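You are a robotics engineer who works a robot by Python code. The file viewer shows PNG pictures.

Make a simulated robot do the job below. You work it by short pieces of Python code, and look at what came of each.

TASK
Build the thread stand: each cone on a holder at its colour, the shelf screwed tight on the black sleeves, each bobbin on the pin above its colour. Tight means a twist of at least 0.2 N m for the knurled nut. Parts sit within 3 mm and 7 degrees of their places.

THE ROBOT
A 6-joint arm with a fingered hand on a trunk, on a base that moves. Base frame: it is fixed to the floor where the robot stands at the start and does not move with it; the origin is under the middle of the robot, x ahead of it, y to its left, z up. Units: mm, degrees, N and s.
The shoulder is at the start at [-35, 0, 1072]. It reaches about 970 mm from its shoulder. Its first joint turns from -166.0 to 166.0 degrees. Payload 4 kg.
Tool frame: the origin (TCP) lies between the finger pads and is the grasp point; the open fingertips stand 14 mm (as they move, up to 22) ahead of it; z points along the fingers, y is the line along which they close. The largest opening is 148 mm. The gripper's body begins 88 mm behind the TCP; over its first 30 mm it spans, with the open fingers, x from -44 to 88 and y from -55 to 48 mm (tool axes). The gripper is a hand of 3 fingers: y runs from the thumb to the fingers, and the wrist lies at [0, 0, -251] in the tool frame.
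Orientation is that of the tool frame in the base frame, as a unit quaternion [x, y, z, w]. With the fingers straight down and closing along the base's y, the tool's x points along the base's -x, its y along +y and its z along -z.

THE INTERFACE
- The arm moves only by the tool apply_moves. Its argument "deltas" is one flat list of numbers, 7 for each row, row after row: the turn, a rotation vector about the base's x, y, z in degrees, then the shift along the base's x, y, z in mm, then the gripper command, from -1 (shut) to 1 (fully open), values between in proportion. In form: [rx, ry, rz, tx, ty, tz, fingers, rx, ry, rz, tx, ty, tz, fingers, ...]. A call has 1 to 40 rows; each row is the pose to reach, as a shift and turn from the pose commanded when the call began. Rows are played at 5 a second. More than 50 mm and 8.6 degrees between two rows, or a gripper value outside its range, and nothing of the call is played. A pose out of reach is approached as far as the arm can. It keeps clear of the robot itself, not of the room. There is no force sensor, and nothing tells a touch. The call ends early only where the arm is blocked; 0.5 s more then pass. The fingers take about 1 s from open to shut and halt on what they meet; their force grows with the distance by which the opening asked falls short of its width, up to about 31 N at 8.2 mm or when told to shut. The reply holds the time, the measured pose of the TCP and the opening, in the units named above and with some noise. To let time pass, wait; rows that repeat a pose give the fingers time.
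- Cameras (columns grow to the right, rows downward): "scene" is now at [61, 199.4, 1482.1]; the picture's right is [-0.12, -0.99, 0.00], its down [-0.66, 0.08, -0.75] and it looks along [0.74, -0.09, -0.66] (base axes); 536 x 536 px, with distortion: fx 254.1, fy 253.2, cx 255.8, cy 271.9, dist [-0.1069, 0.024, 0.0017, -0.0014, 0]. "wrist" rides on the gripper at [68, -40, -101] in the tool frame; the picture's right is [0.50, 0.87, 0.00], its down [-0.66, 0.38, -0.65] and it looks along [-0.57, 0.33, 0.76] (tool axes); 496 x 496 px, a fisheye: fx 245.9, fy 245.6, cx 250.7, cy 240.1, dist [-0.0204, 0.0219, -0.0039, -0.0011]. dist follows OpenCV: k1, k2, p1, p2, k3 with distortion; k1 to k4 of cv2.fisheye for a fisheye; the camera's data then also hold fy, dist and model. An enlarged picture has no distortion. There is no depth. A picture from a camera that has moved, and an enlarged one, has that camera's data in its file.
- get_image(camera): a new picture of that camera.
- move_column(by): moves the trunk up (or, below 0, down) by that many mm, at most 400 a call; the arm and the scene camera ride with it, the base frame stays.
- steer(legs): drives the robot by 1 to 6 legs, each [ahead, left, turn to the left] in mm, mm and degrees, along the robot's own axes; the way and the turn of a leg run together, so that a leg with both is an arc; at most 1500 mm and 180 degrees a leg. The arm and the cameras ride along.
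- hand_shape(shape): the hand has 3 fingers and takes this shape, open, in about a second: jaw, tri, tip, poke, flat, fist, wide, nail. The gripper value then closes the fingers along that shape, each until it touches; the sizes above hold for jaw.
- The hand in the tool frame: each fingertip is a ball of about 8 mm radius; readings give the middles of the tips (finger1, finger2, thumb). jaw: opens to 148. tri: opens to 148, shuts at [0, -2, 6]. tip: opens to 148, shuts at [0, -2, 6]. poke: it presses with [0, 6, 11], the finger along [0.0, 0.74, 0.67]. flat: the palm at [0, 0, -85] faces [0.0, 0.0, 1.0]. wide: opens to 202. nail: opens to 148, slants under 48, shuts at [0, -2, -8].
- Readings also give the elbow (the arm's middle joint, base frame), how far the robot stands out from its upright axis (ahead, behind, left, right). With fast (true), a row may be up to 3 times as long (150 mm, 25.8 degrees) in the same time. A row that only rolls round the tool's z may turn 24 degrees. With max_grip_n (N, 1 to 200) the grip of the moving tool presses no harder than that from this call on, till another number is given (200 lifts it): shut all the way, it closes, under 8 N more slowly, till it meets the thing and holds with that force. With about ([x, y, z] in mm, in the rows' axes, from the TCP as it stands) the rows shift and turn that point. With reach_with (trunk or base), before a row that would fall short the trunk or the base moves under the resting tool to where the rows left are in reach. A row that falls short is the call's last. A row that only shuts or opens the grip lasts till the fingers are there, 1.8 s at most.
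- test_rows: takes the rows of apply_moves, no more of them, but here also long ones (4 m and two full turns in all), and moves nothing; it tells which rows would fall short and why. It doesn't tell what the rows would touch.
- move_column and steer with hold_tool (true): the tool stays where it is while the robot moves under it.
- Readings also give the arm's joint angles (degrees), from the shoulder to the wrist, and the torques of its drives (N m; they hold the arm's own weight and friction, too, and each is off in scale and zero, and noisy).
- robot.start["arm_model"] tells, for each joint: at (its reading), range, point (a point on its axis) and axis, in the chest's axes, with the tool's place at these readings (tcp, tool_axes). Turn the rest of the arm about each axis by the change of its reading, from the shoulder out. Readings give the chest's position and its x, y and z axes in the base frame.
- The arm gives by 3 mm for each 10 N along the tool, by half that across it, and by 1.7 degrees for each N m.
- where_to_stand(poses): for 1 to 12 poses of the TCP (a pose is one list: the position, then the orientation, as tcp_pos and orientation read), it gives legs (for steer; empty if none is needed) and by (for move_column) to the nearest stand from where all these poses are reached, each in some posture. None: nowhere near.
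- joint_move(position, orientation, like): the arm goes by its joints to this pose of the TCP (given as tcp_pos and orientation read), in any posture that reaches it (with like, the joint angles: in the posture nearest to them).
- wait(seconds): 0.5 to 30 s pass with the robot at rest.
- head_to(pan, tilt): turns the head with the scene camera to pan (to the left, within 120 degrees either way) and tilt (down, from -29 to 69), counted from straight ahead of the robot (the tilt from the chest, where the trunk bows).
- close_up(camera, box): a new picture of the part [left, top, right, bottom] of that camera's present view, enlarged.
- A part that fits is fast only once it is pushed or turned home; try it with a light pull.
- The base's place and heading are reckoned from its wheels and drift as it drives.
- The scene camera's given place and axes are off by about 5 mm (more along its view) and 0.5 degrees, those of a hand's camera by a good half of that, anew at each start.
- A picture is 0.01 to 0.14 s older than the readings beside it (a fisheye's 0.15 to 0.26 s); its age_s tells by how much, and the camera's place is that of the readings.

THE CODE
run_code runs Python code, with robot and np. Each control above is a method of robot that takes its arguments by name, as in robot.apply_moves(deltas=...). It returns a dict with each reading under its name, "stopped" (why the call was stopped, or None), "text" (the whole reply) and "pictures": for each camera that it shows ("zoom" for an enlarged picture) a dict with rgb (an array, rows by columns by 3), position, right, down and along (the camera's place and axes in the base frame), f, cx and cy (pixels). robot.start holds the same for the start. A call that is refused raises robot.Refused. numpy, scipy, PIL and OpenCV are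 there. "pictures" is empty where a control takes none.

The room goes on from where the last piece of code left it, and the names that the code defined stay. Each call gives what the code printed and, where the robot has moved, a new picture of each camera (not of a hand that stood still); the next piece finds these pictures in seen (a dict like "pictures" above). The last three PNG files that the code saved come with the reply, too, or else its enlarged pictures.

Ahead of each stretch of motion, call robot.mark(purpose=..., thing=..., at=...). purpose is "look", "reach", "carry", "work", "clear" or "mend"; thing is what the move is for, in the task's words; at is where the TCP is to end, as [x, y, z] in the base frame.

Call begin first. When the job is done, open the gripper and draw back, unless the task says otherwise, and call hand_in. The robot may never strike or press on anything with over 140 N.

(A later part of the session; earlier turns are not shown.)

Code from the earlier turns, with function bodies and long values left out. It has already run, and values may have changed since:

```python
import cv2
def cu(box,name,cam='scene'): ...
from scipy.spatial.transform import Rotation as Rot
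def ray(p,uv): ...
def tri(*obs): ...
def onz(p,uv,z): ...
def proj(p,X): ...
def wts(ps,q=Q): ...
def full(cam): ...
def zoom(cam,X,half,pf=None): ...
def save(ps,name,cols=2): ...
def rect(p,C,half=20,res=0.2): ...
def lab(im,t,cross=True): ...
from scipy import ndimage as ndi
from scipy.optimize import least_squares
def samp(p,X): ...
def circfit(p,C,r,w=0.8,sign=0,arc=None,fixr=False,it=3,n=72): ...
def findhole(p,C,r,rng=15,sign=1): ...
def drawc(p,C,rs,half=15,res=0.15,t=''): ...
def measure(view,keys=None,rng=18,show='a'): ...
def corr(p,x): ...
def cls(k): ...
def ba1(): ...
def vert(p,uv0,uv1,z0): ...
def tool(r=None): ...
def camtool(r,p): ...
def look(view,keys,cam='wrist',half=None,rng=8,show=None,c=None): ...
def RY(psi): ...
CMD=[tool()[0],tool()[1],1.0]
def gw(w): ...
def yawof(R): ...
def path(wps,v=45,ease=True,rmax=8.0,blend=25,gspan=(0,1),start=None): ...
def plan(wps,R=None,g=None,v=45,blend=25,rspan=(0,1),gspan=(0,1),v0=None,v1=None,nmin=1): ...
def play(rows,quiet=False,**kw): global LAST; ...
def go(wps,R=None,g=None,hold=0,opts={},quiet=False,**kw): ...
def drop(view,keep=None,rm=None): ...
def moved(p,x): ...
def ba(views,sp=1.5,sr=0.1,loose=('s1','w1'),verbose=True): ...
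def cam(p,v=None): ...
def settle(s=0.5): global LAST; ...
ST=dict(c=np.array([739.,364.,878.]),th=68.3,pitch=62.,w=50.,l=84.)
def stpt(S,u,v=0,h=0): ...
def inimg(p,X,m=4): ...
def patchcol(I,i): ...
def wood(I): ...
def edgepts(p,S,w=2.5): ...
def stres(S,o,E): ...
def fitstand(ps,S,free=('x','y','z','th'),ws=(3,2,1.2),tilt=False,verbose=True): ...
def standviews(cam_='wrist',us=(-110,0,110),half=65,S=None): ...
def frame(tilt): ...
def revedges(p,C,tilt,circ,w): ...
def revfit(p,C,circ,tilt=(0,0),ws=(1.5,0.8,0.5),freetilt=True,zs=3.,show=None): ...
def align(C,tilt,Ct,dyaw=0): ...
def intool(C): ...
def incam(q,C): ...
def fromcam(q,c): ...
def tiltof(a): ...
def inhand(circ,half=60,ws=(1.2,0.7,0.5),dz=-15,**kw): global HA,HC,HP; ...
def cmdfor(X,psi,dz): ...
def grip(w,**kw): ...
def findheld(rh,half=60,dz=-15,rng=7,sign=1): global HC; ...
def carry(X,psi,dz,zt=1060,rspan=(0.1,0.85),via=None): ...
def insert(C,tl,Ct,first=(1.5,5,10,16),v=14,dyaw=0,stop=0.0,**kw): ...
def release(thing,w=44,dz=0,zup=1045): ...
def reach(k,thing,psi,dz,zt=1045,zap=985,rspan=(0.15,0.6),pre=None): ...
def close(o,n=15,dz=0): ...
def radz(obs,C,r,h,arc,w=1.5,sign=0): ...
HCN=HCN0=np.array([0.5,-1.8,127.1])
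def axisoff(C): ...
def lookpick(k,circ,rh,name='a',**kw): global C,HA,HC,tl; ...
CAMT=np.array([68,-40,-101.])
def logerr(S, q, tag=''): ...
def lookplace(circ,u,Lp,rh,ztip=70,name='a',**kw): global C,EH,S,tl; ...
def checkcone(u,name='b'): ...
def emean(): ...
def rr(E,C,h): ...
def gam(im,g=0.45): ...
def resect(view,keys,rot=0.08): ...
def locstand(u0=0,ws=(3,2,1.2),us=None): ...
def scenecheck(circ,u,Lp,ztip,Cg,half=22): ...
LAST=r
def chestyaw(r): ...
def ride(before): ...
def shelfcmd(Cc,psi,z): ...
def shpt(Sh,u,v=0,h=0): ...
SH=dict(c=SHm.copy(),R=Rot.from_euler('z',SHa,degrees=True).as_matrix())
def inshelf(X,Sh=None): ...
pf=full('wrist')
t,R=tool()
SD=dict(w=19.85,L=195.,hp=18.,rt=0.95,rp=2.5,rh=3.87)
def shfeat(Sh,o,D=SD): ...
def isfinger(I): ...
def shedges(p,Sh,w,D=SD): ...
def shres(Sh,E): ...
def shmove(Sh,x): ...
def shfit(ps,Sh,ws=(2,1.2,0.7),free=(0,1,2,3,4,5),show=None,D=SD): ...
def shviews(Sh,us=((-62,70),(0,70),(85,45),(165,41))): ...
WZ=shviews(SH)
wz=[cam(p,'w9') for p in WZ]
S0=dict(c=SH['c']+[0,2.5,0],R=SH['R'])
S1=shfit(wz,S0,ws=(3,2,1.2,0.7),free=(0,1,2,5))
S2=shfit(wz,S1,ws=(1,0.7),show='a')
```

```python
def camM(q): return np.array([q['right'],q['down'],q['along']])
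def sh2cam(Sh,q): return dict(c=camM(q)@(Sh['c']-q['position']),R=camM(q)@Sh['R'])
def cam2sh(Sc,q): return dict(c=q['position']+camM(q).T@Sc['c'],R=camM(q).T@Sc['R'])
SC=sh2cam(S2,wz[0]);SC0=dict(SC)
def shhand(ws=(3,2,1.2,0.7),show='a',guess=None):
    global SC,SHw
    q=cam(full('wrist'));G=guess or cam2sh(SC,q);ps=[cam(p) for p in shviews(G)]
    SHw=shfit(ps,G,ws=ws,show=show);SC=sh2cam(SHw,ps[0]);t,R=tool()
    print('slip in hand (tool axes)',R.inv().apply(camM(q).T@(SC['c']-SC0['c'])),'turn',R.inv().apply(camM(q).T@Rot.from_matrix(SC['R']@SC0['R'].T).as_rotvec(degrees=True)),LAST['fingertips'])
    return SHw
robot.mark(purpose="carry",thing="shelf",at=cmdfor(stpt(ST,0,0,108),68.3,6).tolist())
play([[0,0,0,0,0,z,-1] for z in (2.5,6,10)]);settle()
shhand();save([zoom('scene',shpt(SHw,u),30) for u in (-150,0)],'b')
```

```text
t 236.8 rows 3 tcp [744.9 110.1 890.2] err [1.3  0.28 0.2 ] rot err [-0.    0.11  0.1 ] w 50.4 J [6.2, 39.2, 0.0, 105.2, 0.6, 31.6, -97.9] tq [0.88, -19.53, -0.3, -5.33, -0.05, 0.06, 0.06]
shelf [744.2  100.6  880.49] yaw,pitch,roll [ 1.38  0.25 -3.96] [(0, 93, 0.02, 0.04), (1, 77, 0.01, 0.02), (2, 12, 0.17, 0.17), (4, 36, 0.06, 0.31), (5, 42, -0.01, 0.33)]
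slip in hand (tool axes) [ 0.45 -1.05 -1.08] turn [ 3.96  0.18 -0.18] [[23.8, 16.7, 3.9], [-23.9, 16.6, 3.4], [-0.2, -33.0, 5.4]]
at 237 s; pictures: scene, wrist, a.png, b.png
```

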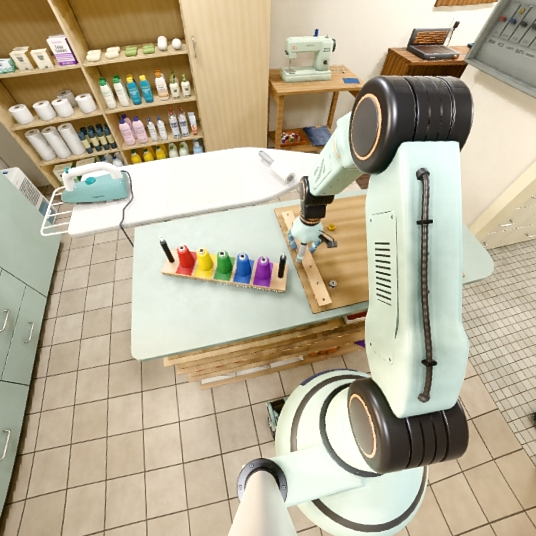

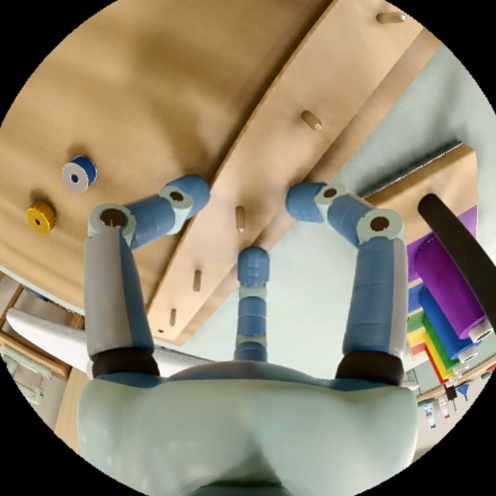

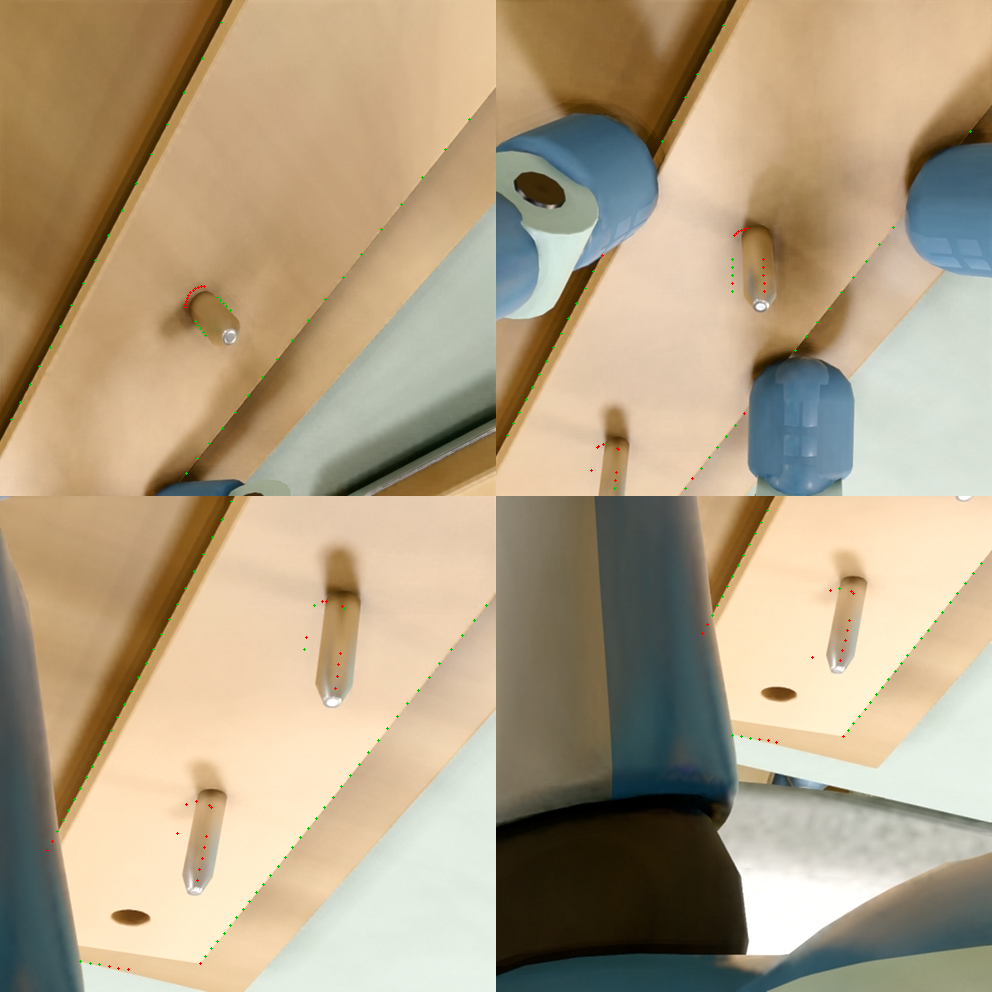

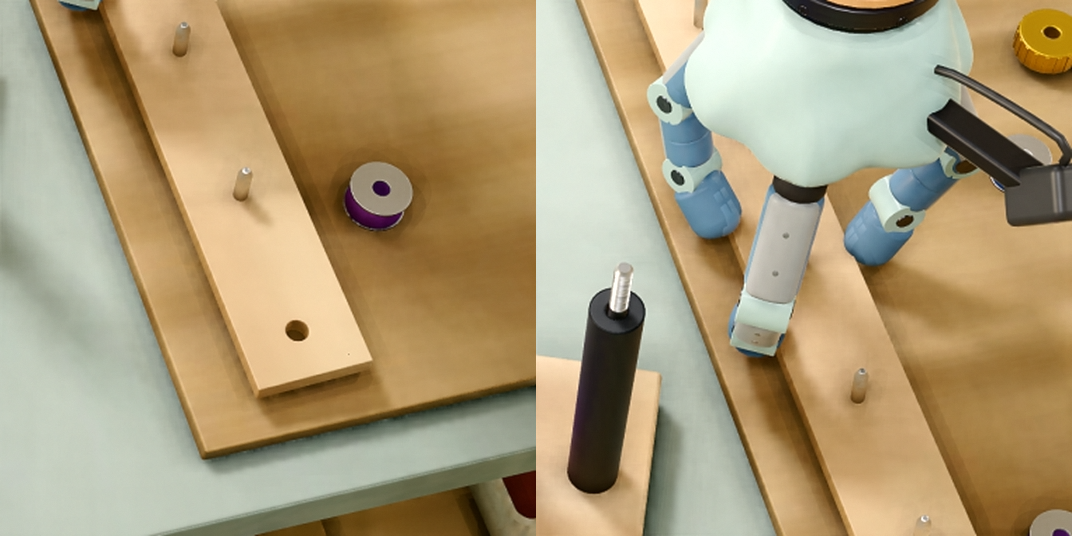

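```python
def findtip(p,X,rng=4.0):
    res=0.08;im=rect(p,X,rng,res).astype(np.float32)
    w=im[...,2]-0.6*np.abs(im[...,0]-im[...,2]);b=ndi.gaussian_filter(w,0.55/res)-ndi.gaussian_filter(w,1.6/res)
    i,j=np.unravel_index(b.argmax(),b.shape);n=im.shape[0]
    return np.array([X[0]-(i-(n-1)/2)*res,X[1]-(j-(n-1)/2)*res,X[2]]),b.max()
def shpoints(ps,Sh,rng=4.0):
    ob=[]
    for p in ps:
        for u in (-124,-62,0,62,124):
            X=shpt(Sh,u,0,SD['hp'])
            if inimg(p,X[None],35)[0]:
                Y,s=findtip(p,X,rng)
                if s>12: d=Y-p['position'];ob.append((p['position'],d/np.linalg.norm(d),np.array([u,0,SD['hp']])))
        for u in (-178,178):
            X=shpt(Sh,u)
            if inimg(p,X[None],35)[0]:
                Y,s=findhole(p,X,3.87,rng+2);Y,r_,e=circfit(p,Y,3.87,sign=1)
                if e<0.15 and abs(r_-3.85)<0.3: d=Y-p['position'];ob.append((p['position'],d/np.linalg.norm(d),np.array([u,0,0.])))
    return ob
def ptres(Sh,ob): return np.concatenate([np.cross(Sh['c']+Sh['R']@m-o,d) for o,d,m in ob]) if ob else np.zeros(0)
ob=shpoints(wz,S2)
for o,d,m in ob:
    oo=(o-S2['c'])@S2['R'];dd=d@S2['R'];t_=((m-oo)[:2]@dd[:2])/(dd[:2]@dd[:2]);print(m,oo+t_*dd)
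```

```text
[-62.   0.  18.] [-62.25   0.05  17.51]
[ 0.  0. 18.] [-0.08  0.18 17.84]
[62.  0. 18.] [61.93  0.28 17.79]
[124.   0.  18.] [123.93   0.44  17.59]
[178.   0.   0.] [178.    -0.03  -0.04]
[124.   0.  18.] [123.94   0.38  17.55]
[178.   0.   0.] [178.02  -0.14  -0.13]
at 237 s; pictures: none, as the robot has not moved
```

```python
SD['hp']=17.7
def shfit2(ps,Sh,show=None,rng=4.0,free=(0,1,2,3,4,5)):
    free=list(free)
    def mk(y): x=np.zeros(6);x[free]=y;return shmove(Sh,x)
    ob=shpoints(ps,Sh,rng)
    r=least_squares(lambda y:np.concatenate([ptres(mk(y),ob),y*0.02]),np.zeros(len(free)),loss='soft_l1',f_scale=0.3);Sh=mk(r.x)
    for w in (1.5,0.9,0.6):
        Es=[shedges(p,Sh,w) for p in ps]
        if w>1: Es=[e[e[:,13]!=1] for e in Es]
        E=np.vstack(Es)
        r=least_squares(lambda y:np.concatenate([shres(mk(y),E),ptres(mk(y),ob),y*0.01]),np.zeros(len(free)),loss='cauchy',f_scale=0.2 if w>1 else 0.08);Sh=mk(r.x)
    res=r.fun[:len(E)]
    print('shelf',Sh['c'],'yaw,pitch,roll',Rot.from_matrix(Sh['R']).as_euler('ZYX',degrees=True),[(i,int((E[:,13]==i).sum()),round(float(np.median(res[E[:,13]==i])),2),round(float(np.median(np.abs(res[E[:,13]==i]))),2)) for i in range(6) if (E[:,13]==i).any()],'pts',np.linalg.norm(ptres(Sh,ob).reshape(-1,3),axis=1))
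    if show:
        ims=[]
        for p,e in zip(ps,Es):
            im=p['rgb'].copy()
            if len(e):
                for (u,v),rr_ in zip(np.atleast_2d(proj(p,Sh['c']+e[:,6:9]@Sh['R'].T)),shres(Sh,e)): cv2.circle(im,(int(round(u)),int(round(v))),1,(0,200,0) if abs(rr_)<0.15 else (255,0,0),-1)
            ims.append(im)
        save(ims,show)
    return Sh
def shhand(show='a',guess=None,rng=4.0):
    global SC,SHw
    q=cam(full('wrist'));G=guess or cam2sh(SC,q);ps=[cam(p) for p in shviews(G)]
    SHw=shfit2(ps,G,show=show,rng=rng);SC=sh2cam(SHw,ps[0]);t,R=tool()
    print('slip in hand (tool axes)',R.inv().apply(camM(q).T@(SC['c']-SC0['c'])),'turn',R.inv().apply(camM(q).T@Rot.from_matrix(SC['R']@SC0['R'].T).as_rotvec(degrees=True)),LAST['fingertips'])
    return SHw
SC=dict(SC0);shhand()
settle(2.0);shhand(show=None);save([zoom('scene',shpt(SHw,u),20) for u in (-178,178)],'b')
```

```text
shelf [742.82 102.13 879.7 ] yaw,pitch,roll [ 1.48  1.02 -3.83] [(0, 63, 0.39, 0.39), (1, 85, -0.0, 0.02), (2, 16, 0.05, 0.08), (3, 56, -0.09, 0.09), (4, 63, 0.04, 0.12), (5, 57, 0.0, 0.09)] pts [1.19 0.23 0.92]
slip in hand (tool axes) [ 1.78  0.52 -0.28] turn [ 3.82  0.94 -0.3 ] [[23.8, 16.7, 3.9], [-23.9, 16.6, 3.4], [-0.2, -33.0, 5.4]]
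shelf [744.52 102.35 877.23] yaw,pitch,roll [ 1.43  0.39 -5.31] [(0, 99, 0.0, 0.02), (1, 82, 0.01, 0.03), (2, 26, 0.0, 0.05), (3, 60, -0.05, 0.06), (4, 66, -0.02, 0.05), (5, 58, 0.04, 0.04)] pts [0.22 0.22 0.2  0.24 0.24]
slip in hand (tool axes) [0.07 0.69 2.18] turn [ 5.31  0.32 -0.24] [[23.8, 16.7, 3.9], [-23.9, 16.6, 3.4], [-0.2, -33.0, 5.4]]
at 239 s; pictures: scene, wrist, a.png, b.png
```

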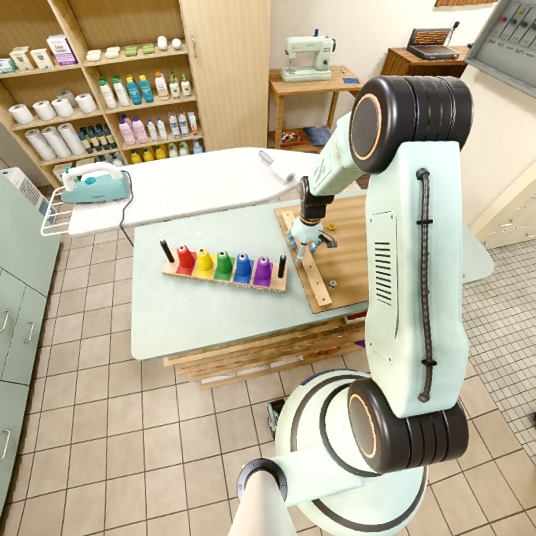

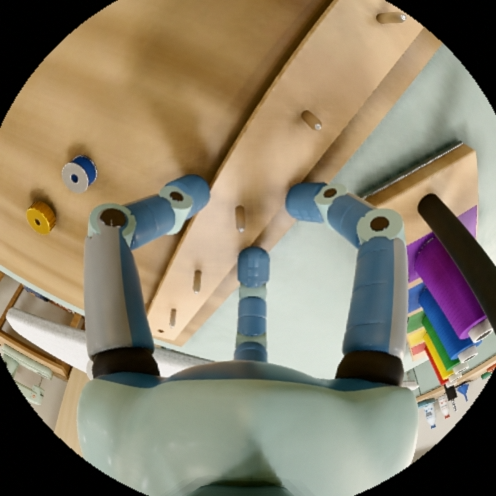

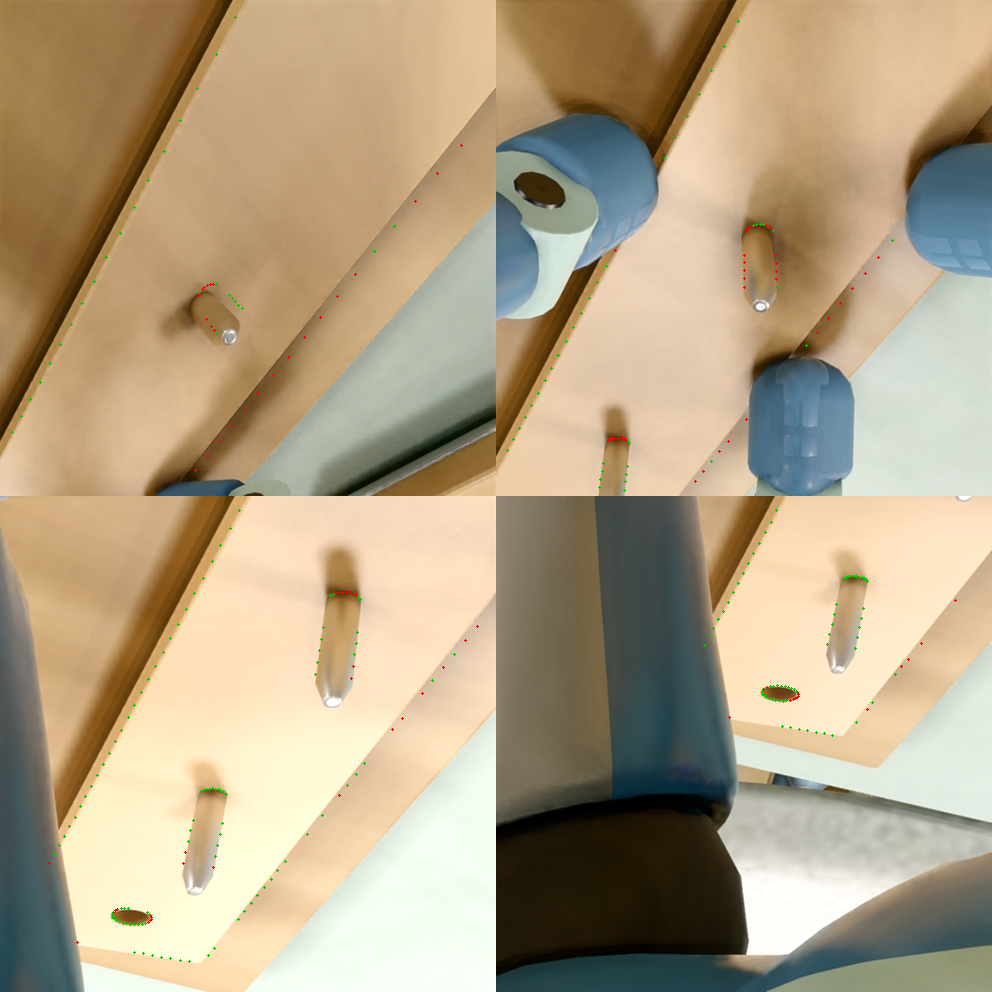

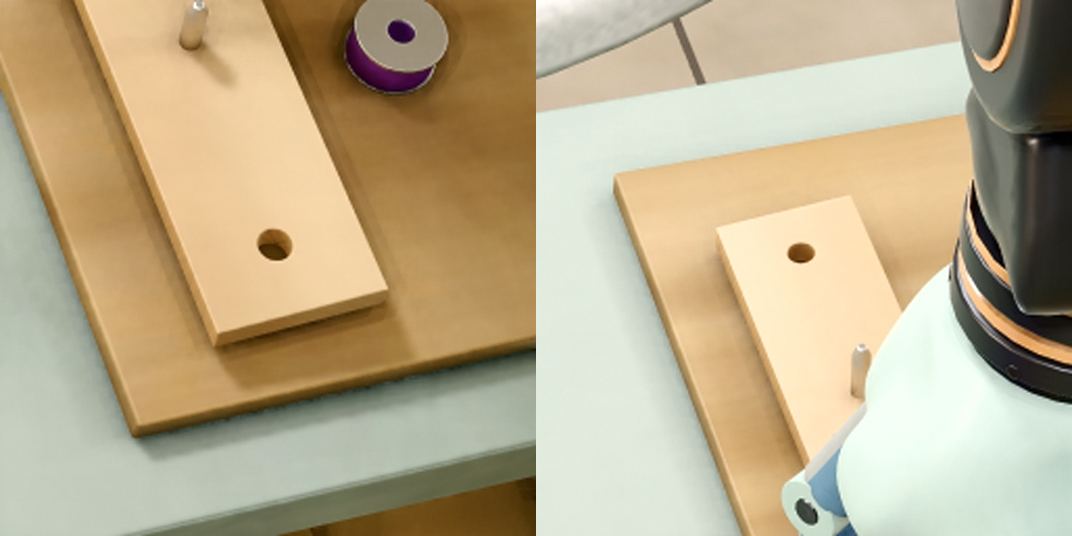

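```python
zz=[cam(zoom('scene',shpt(SHw,u),20),'s4') for u in (-178,178)]
print(vert(zz[0],(136,429),(135,438),866.5),vert(zz[1],(614-536,173),(613-536,193),866.5))
z=cam(zoom('scene',(712,150,870),20),'s4');z2=cam(zoom('wrist',(712,161,870),45))
im=rect(z,np.array([715,155,876.4]),40,0.16);im2=rect(z2,np.array([715,155,876.4]),40,0.16)
save([z,z2,lab(im,''),lab(im2,'')],'a')
print(stpt(ST,-200,-50),stpt(ST,-205,-50))
```

```text
(array([536.41, 136.8 , 866.5 ]), array([535.96, 136.31, 862.09])) (array([974.69, 145.07, 866.5 ]), array([974.64, 144.92, 858.63]))
[712.29 161.26 876.4 ] [710.44 156.61 876.4 ]
at 239 s; pictures: a.png
```

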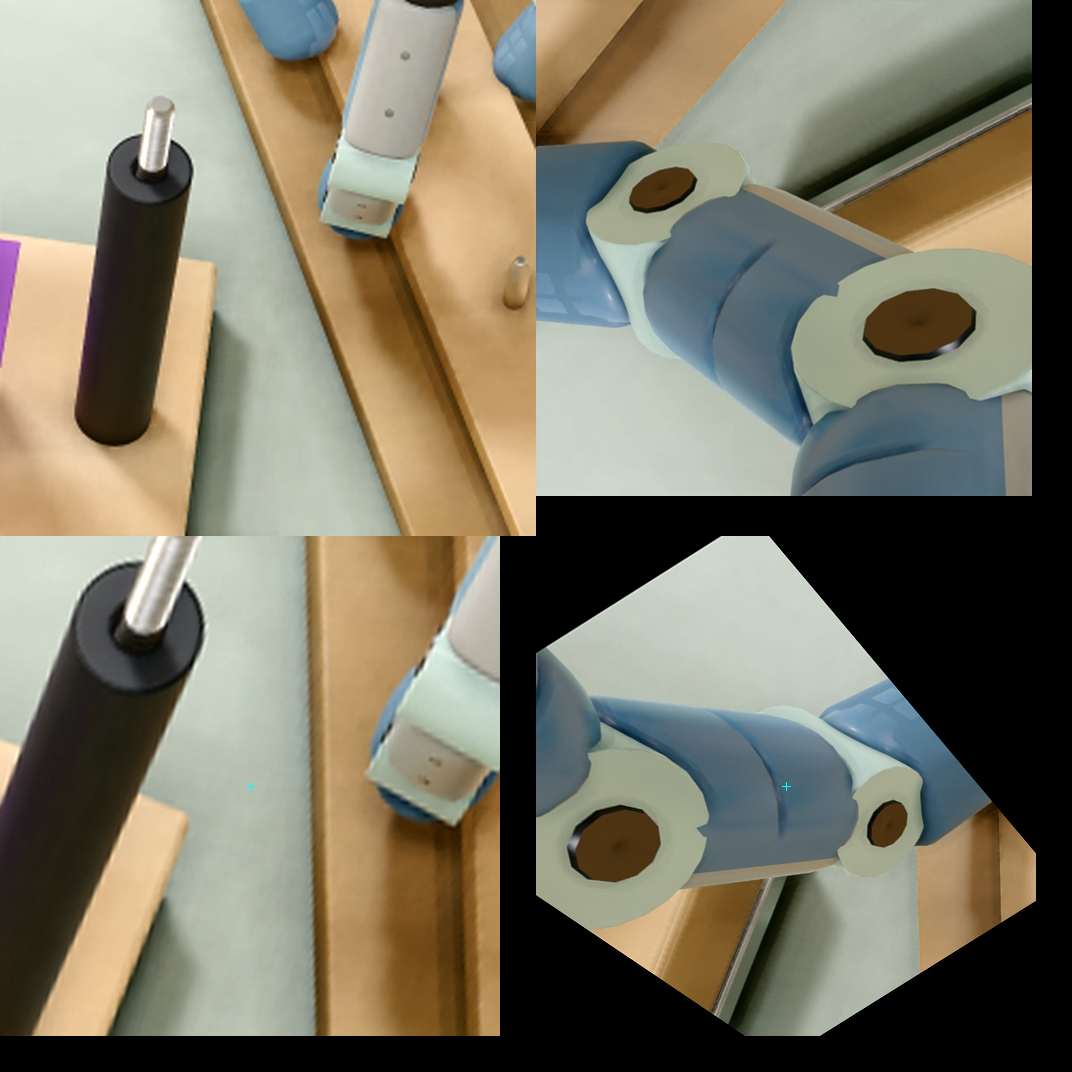

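```python
robot.mark(purpose="mend",thing="shelf",at=[float(CMD[0][0]+45),float(CMD[0][1]+23.5),881.5])
rows=[[0,0,0,45*a,23.5*b,z,-1] for a,b,z in ((0.08,0.03,-1),(0.28,0.18,-2.5),(0.52,0.45,-3.5),(0.76,0.73,-4.5),(0.93,0.93,-6),(1,1,-8.5))]
play(rows);settle()
shhand(show=None)
look('w10',['n1','bB','bP','n2','bR'],show='b',rng=6)
save([zoom('scene',shpt(SHw,u),24) for u in (-160,-40)],'a')
```

```text
t 241.0 rows 6 tcp [789.1 133.4 885.2] err [0.5  0.08 3.7 ] rot err [-0.    0.11 -0.02] w 50.7 J [3.2, 44.0, 0.0, 95.5, 0.3, 36.7, -94.7] tq [-0.16, -17.6, -0.12, -5.39, 0.22, -0.55, 0.07]
shelf [788.32 125.29 873.95] yaw,pitch,roll [ 2.16  0.07 -4.12] [(0, 97, 0.01, 0.02), (1, 83, 0.01, 0.02), (2, 26, -0.0, 0.02), (3, 60, -0.04, 0.07), (4, 66, -0.02, 0.05), (5, 56, 0.04, 0.05)] pts [0.21 0.17 0.16 0.31 0.24]
slip in hand (tool axes) [1.06 0.32 1.72] turn [ 4.31  0.   -0.99] [[24.3, 16.5, 4.0], [-22.7, 17.0, 3.4], [-0.2, -33.0, 5.4]]
at 241 s; pictures: scene, wrist, b.png, a.png
```

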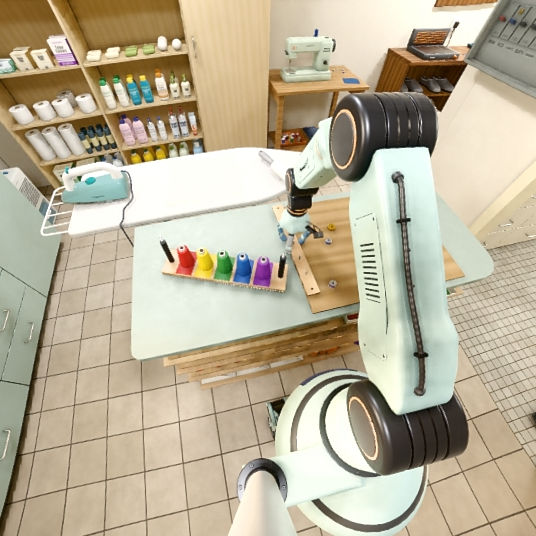

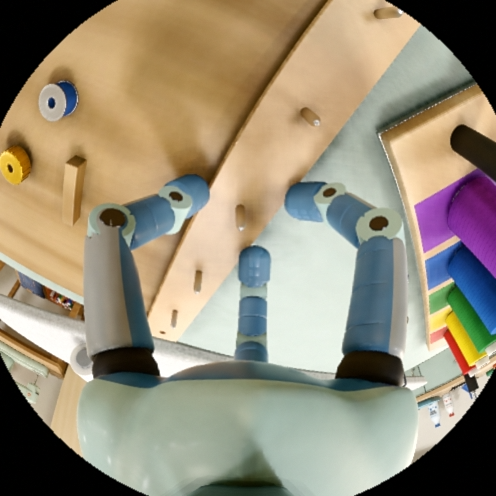

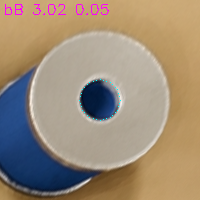

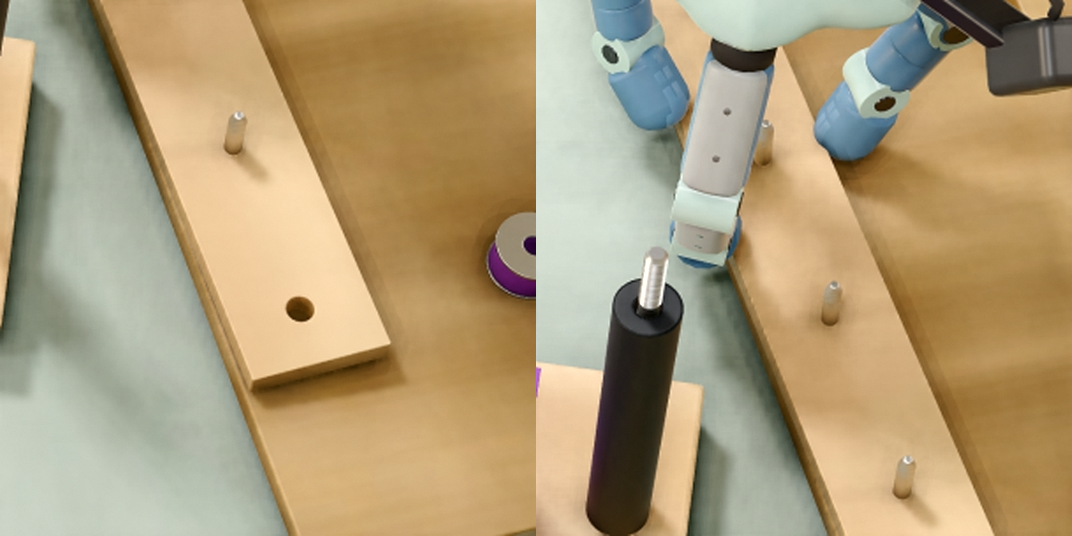

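```python
grip(73,max_grip_n=10)
Rc=Rot.from_rotvec(np.radians(-6.0)*np.array([np.cos(np.radians(2)),np.sin(np.radians(2)),0]))*Rot.from_euler('z',0.5,degrees=True)
Pt=CMD[0]+CMD[1].apply([0,-34,6])
go([Pt+Rc.apply(CMD[0]-Pt)+[0,0,-0.3]],Rc*CMD[1],nmin=2);settle(0.8)
q=cam(full('wrist'));G=dict(c=np.array([788.5,124.5,874.0])+(q['position']-(CMD[0]+CMD[1].apply(CAMT))-[0.5,1,1.0])*0,R=Rot.from_euler('z',2.1,degrees=True).as_matrix())
shhand(guess=G,show=None,rng=5);shhand(show='a');t,R=tool()
tips=[t+R.apply(f) for f in LAST['fingertips']];print('tips (reading)',np.array(tips),LAST['joint torques'])
A=fromcam(q,HCN0);print('shelf centre from grasp axis',R.inv().apply(SHw['c']-A))
save([zoom('scene',shpt(SHw,u),24) for u in (-160,-20)],'b')
```

```text
t 242.6 rows 1 tcp [788.9 134.4 882.4] err [0.3  1.08 0.9 ] rot err [-0.12  0.11  0.1 ] w 73.0 J [3.2, 44.2, 0.0, 95.5, 0.1, 36.4, -94.6] tq [0.85, -21.08, -0.15, -5.43, 0.0, -0.04, 0.04]
t 243.4 rows 2 tcp [788.4 134.2 880.4] err [0.11 0.45 2.79] rot err [-0.2   0.33 -0.07] w 73.3 J [0.3, 44.7, 0.0, 95.6, -10.4, 36.3, -83.6] tq [0.43, -20.8, -0.3, -5.48, -0.11, 0.09, 0.1]
shelf [788.07 125.25 873.12] yaw,pitch,roll [ 2.19  0.14 -0.11] [(0, 96, 0.01, 0.02), (1, 93, 0.04, 0.05), (2, 28, 0.01, 0.03), (3, 60, -0.05, 0.06), (4, 66, -0.02, 0.06), (5, 55, 0.05, 0.07)] pts [0.18 0.24 0.26 0.47 0.1  0.4  0.09]
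slip in hand (tool axes) [ 1.7  -0.83 -2.52] turn [-5.84 -0.26 -0.53] [[37.5, 22.1, 6.0], [-38.8, 22.7, 5.7], [-0.6, -44.7, 6.2]]
shelf [788.03 125.27 873.14] yaw,pitch,roll [ 2.23  0.13 -0.03] [(0, 98, 0.02, 0.03), (1, 92, 0.09, 0.09), (2, 26, 0.01, 0.03), (3, 60, -0.03, 0.05), (4, 66, -0.01, 0.04), (5, 55, 0.06, 0.06)] pts [0.24 0.3  0.32 0.44 0.02 0.46 0.08]
slip in hand (tool axes) [ 1.73 -0.82 -2.54] turn [-5.92 -0.27 -0.57] [[37.5, 22.1, 6.0], [-38.8, 22.7, 5.7], [-0.6, -44.7, 6.2]]
tips (reading) [[750.27 154.19 872.38]
 [826.49 157.7  872.15]
 [790.89  89.25 879.15]] [0.86, -21.01, -0.13, -5.44, -0.06, 0.01, 0.05]
shelf centre from grasp axis [  3.65 -10.29  11.73]
at 244 s; pictures: scene, wrist, a.png, b.png
```

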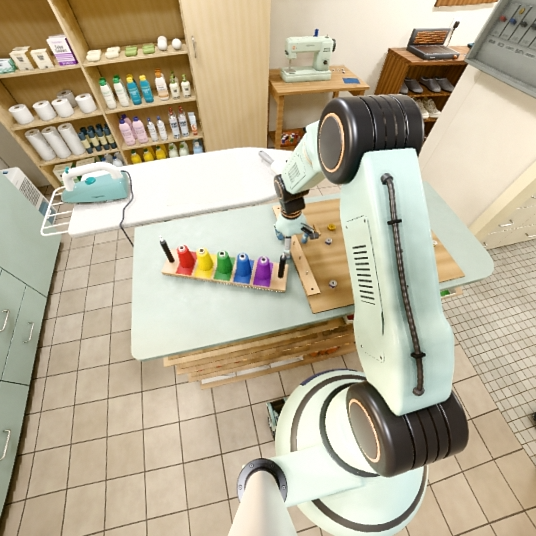

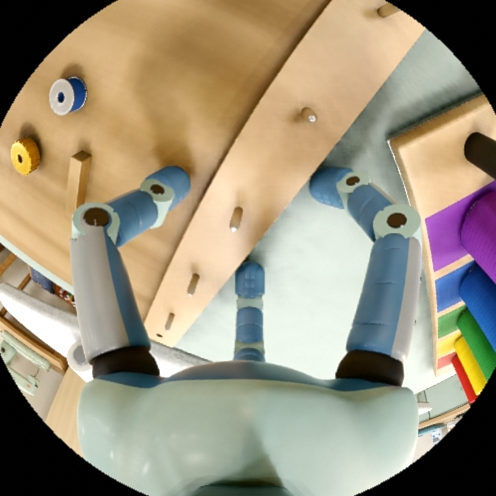

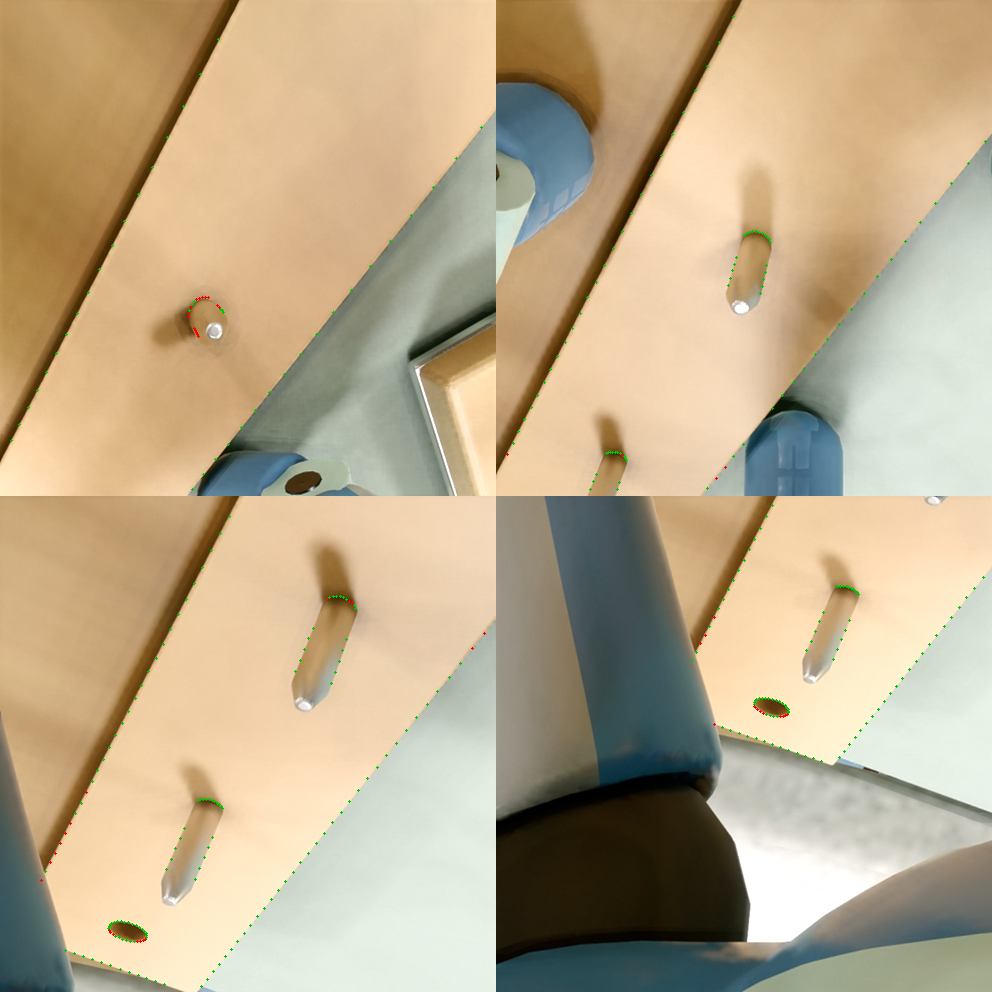

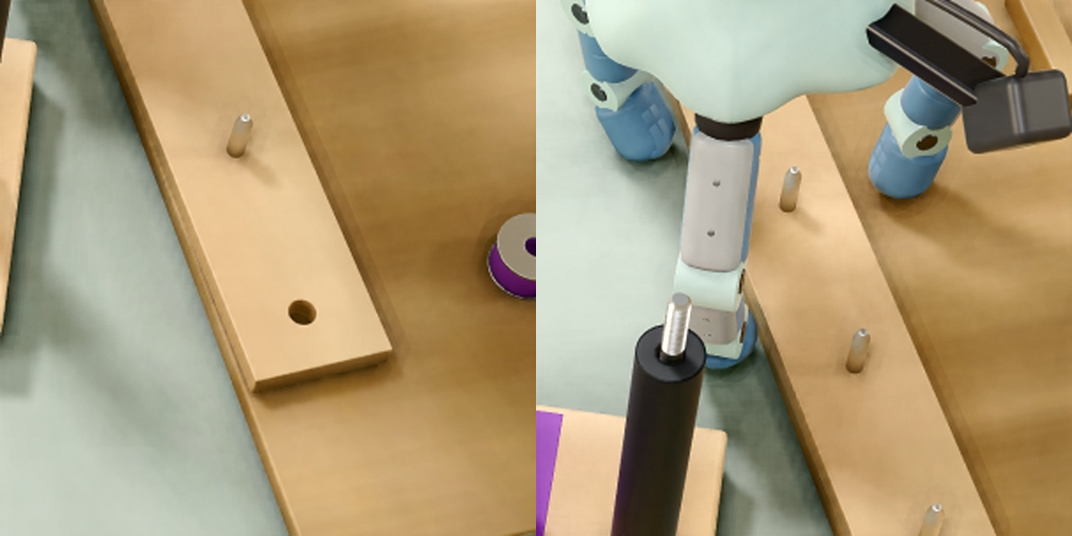

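```python
robot.mark(purpose="reach",thing="shelf",at=[float(x) for x in CMD[0]])
grip(0,max_grip_n=10);print(LAST['fingertips'])
for i in range(2):
    settle(0.7);print(LAST['fingertips'],LAST['width'],LAST['joint torques'],LAST['tcp_pos'])
shhand(show=None);shhand(show='a')
save([zoom('scene',shpt(SHw,u),24) for u in (-160,-20)],'b')
```

```text
t 245.5 rows 1 tcp [788.6 134.5 880.6] err [0.31 0.75 2.99] rot err [-0.2   0.34  0.16] w 52.4 J [0.3, 44.7, 0.0, 95.6, -10.4, 36.3, -83.6] tq [1.03, -20.81, -0.3, -5.47, -0.12, 0.1, 0.07]
[[26.7, 16.9, 6.3], [-25.8, 16.2, 5.5], [0.1, -38.3, 6.1]]
[[22.2, 14.3, 5.7], [-19.9, 13.9, 5.6], [-0.1, -39.5, 5.4]] 46.7 [2.44, -20.78, -0.07, -5.35, -0.44, 0.06, 0.02] [788.6, 134.3, 878.7]
[[17.4, 13.6, 7.7], [-17.0, 13.1, 7.9], [-0.1, -40.5, 6.4]] 39.4 [3.75, -19.76, -0.06, -5.11, -0.87, 0.07, 0.01] [789.3, 136.6, 880.8]
shelf [788.52 123.07 873.16] yaw,pitch,roll [1.97 0.04 0.21] [(0, 100, 0.01, 0.02), (1, 71, 0.09, 0.09), (2, 20, 0.02, 0.03), (3, 60, -0.05, 0.05), (4, 66, 0.0, 0.04), (5, 59, 0.06, 0.06)] pts [0.88 1.09 1.93 0.05 0.09]
slip in hand (tool axes) [ 2.15 -5.45 -0.77] turn [-5.95 -0.24 -0.41] [[17.4, 13.6, 7.7], [-17.0, 13.1, 7.9], [-0.1, -40.5, 6.4]]
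shelf [788.51 123.04 873.19] yaw,pitch,roll [ 1.94  0.07 -0.03] [(0, 90, 0.01, 0.02), (1, 83, 0.04, 0.05), (2, 18, 0.01, 0.03), (3, 60, -0.04, 0.05), (4, 66, -0.01, 0.04), (5, 53, 0.06, 0.06)] pts [0.27 0.27 0.37 0.48 0.08 0.46 0.05]
slip in hand (tool axes) [ 2.16 -5.48 -0.8 ] turn [-5.72 -0.21 -0.38] [[17.4, 13.6, 7.7], [-17.0, 13.1, 7.9], [-0.1, -40.5, 6.4]]
at 247 s; pictures: scene, wrist, a.png, b.png
```

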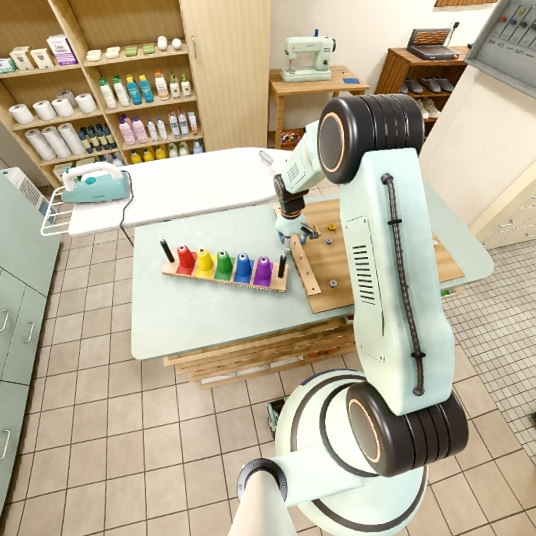

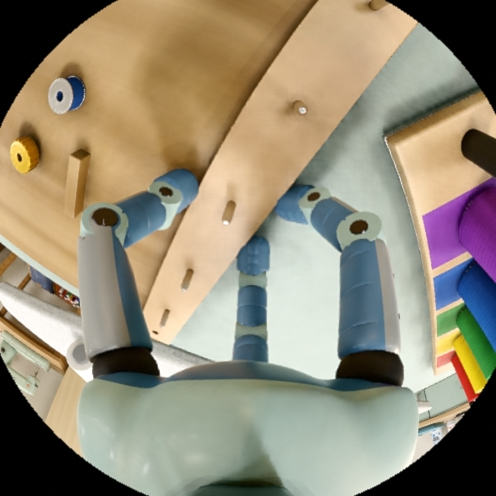

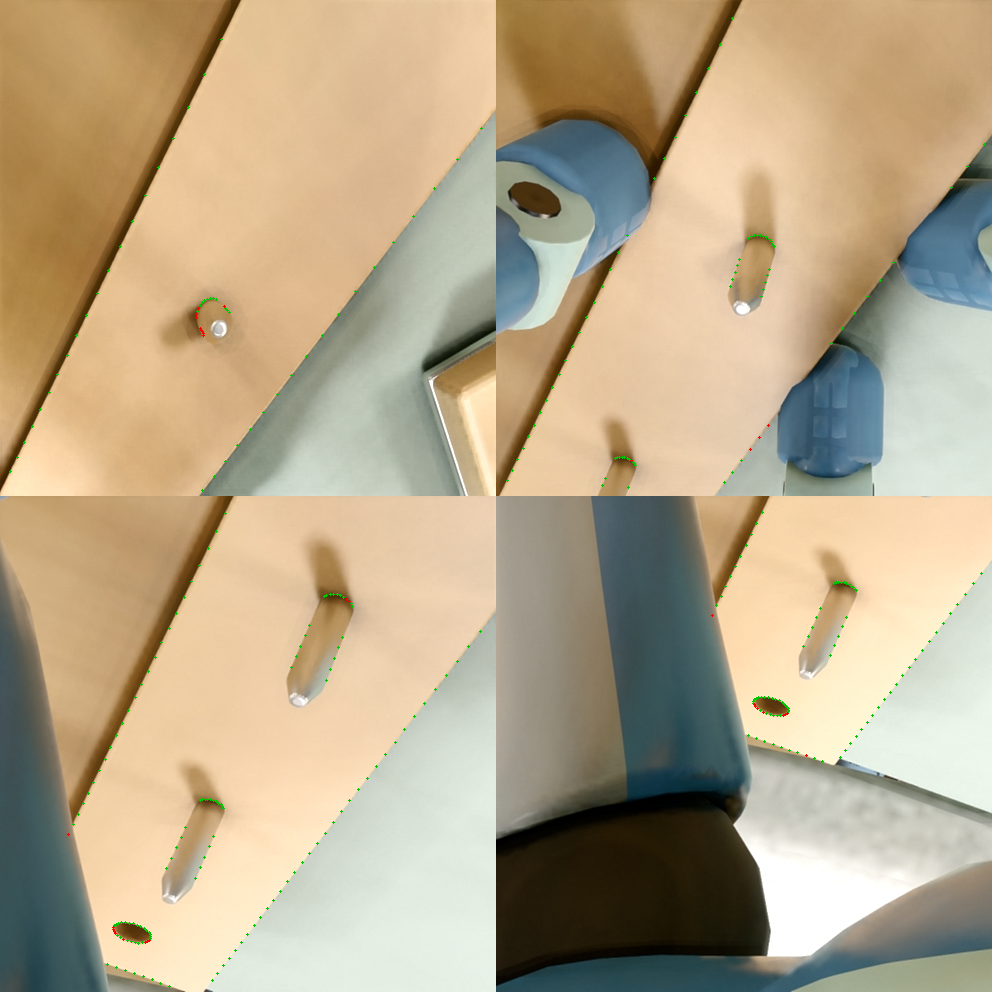

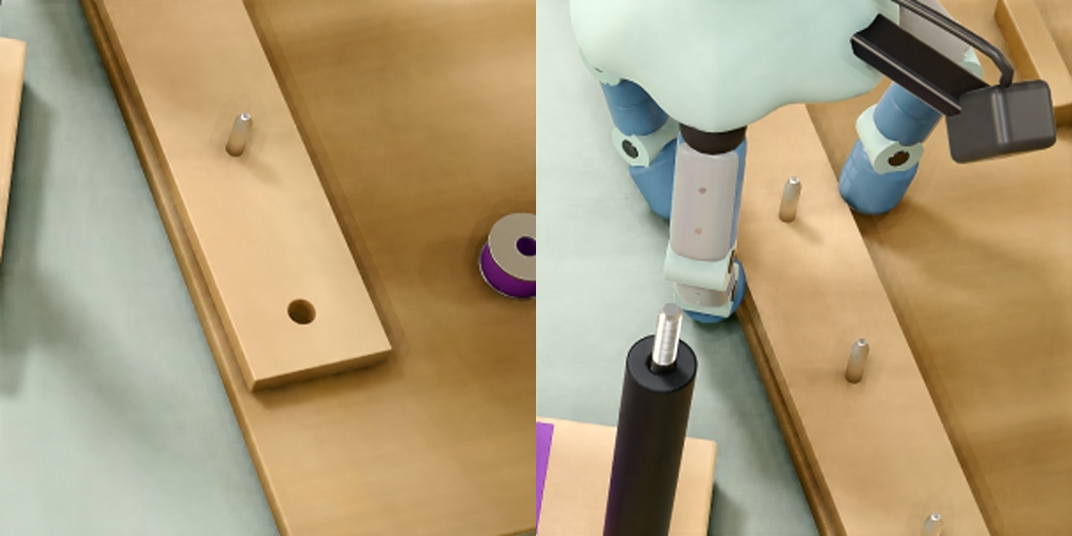

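```python
SC0=dict(SC)
robot.mark(purpose="carry",thing="shelf",at=cmdfor(stpt(ST,0,0,108),68.3,6).tolist())
play([[0,0,0,0,0,z,-1] for z in (2,5,9,14)]);settle()
print(LAST['fingertips']);shhand(show=None,rng=6);shhand(show=None)
for i in range(2):
    settle(1.0);shhand(show='a')
save([zoom('scene',shpt(SHw,u),24) for u in (-160,-20)],'b')
```

```text
t 248.2 rows 4 tcp [787.6 133.1 892.8] err [-0.69 -0.65  1.19] rot err [-0.08  0.22  0.05] w 30.4 J [0.4, 43.0, 0.0, 96.0, -10.1, 37.5, -84.1] tq [0.56, -20.25, -0.15, -5.83, -0.07, 0.08, 0.09]
[[5.1, 1.0, 7.0], [-6.9, 4.2, 6.6], [0.1, -34.7, 6.2]]
shelf [788.77 115.27 874.04] yaw,pitch,roll [ 1.78 -1.97  1.41] [(0, 57, 0.01, 0.21), (1, 53, -0.0, 0.03), (3, 7, -0.49, 0.51), (4, 37, 0.03, 0.23), (5, 54, -0.0, 0.1)] pts [1.69 0.57 2.87 2.84]
slip in hand (tool axes) [-1.74 -2.28 11.6 ] turn [-1.7  -2.16  0.46] [[5.1, 1.0, 7.0], [-6.9, 4.2, 6.6], [0.1, -34.7, 6.2]]
shelf [789.4  115.3  872.69] yaw,pitch,roll [ 1.71  0.19 -0.2 ] [(0, 90, 0.01, 0.03), (1, 67, 0.02, 0.05), (2, 15, 0.01, 0.03), (3, 50, -0.04, 0.05), (4, 66, -0.0, 0.03), (5, 52, 0.05, 0.07)] pts [0.19 0.23 0.54]
slip in hand (tool axes) [-2.37 -2.13 12.94] turn [-0.09  0.    0.34] [[5.1, 1.0, 7.0], [-6.9, 4.2, 6.6], [0.1, -34.7, 6.2]]
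shelf [789.59 121.12 871.88] yaw,pitch,roll [1.81 0.05 0.42] [(0, 75, 0.01, 0.03), (1, 66, 0.07, 0.16), (2, 10, 0.02, 0.03), (3, 60, -0.06, 0.07), (4, 55, -0.03, 0.05), (5, 43, 0.04, 0.08)] pts [4.   3.7  0.12 0.05]
slip in hand (tool axes) [-2.85  3.6  13.25] turn [-0.7  -0.15  0.23] [[4.9, -3.0, 6.0], [-5.6, -0.4, 5.9], [-0.2, -19.4, 2.9]]
shelf [789.04 120.94 872.63] yaw,pitch,roll [1.87 0.19 0.04] [(0, 88, 0.02, 0.03), (1, 69, 0.07, 0.08), (2, 13, 0.01, 0.01), (3, 60, -0.04, 0.05), (4, 62, 0.0, 0.04), (5, 47, 0.05, 0.05)] pts [0.36 0.37 0.41 0.5  0.06 0.45 0.09]
slip in hand (tool axes) [-2.29  3.36 12.52] turn [-0.31 -0.02  0.17] [[4.9, -3.0, 6.0], [-5.6, -0.4, 5.9], [-0.2, -19.4, 2.9]]
at 252 s; pictures: scene, wrist, a.png, b.png
```

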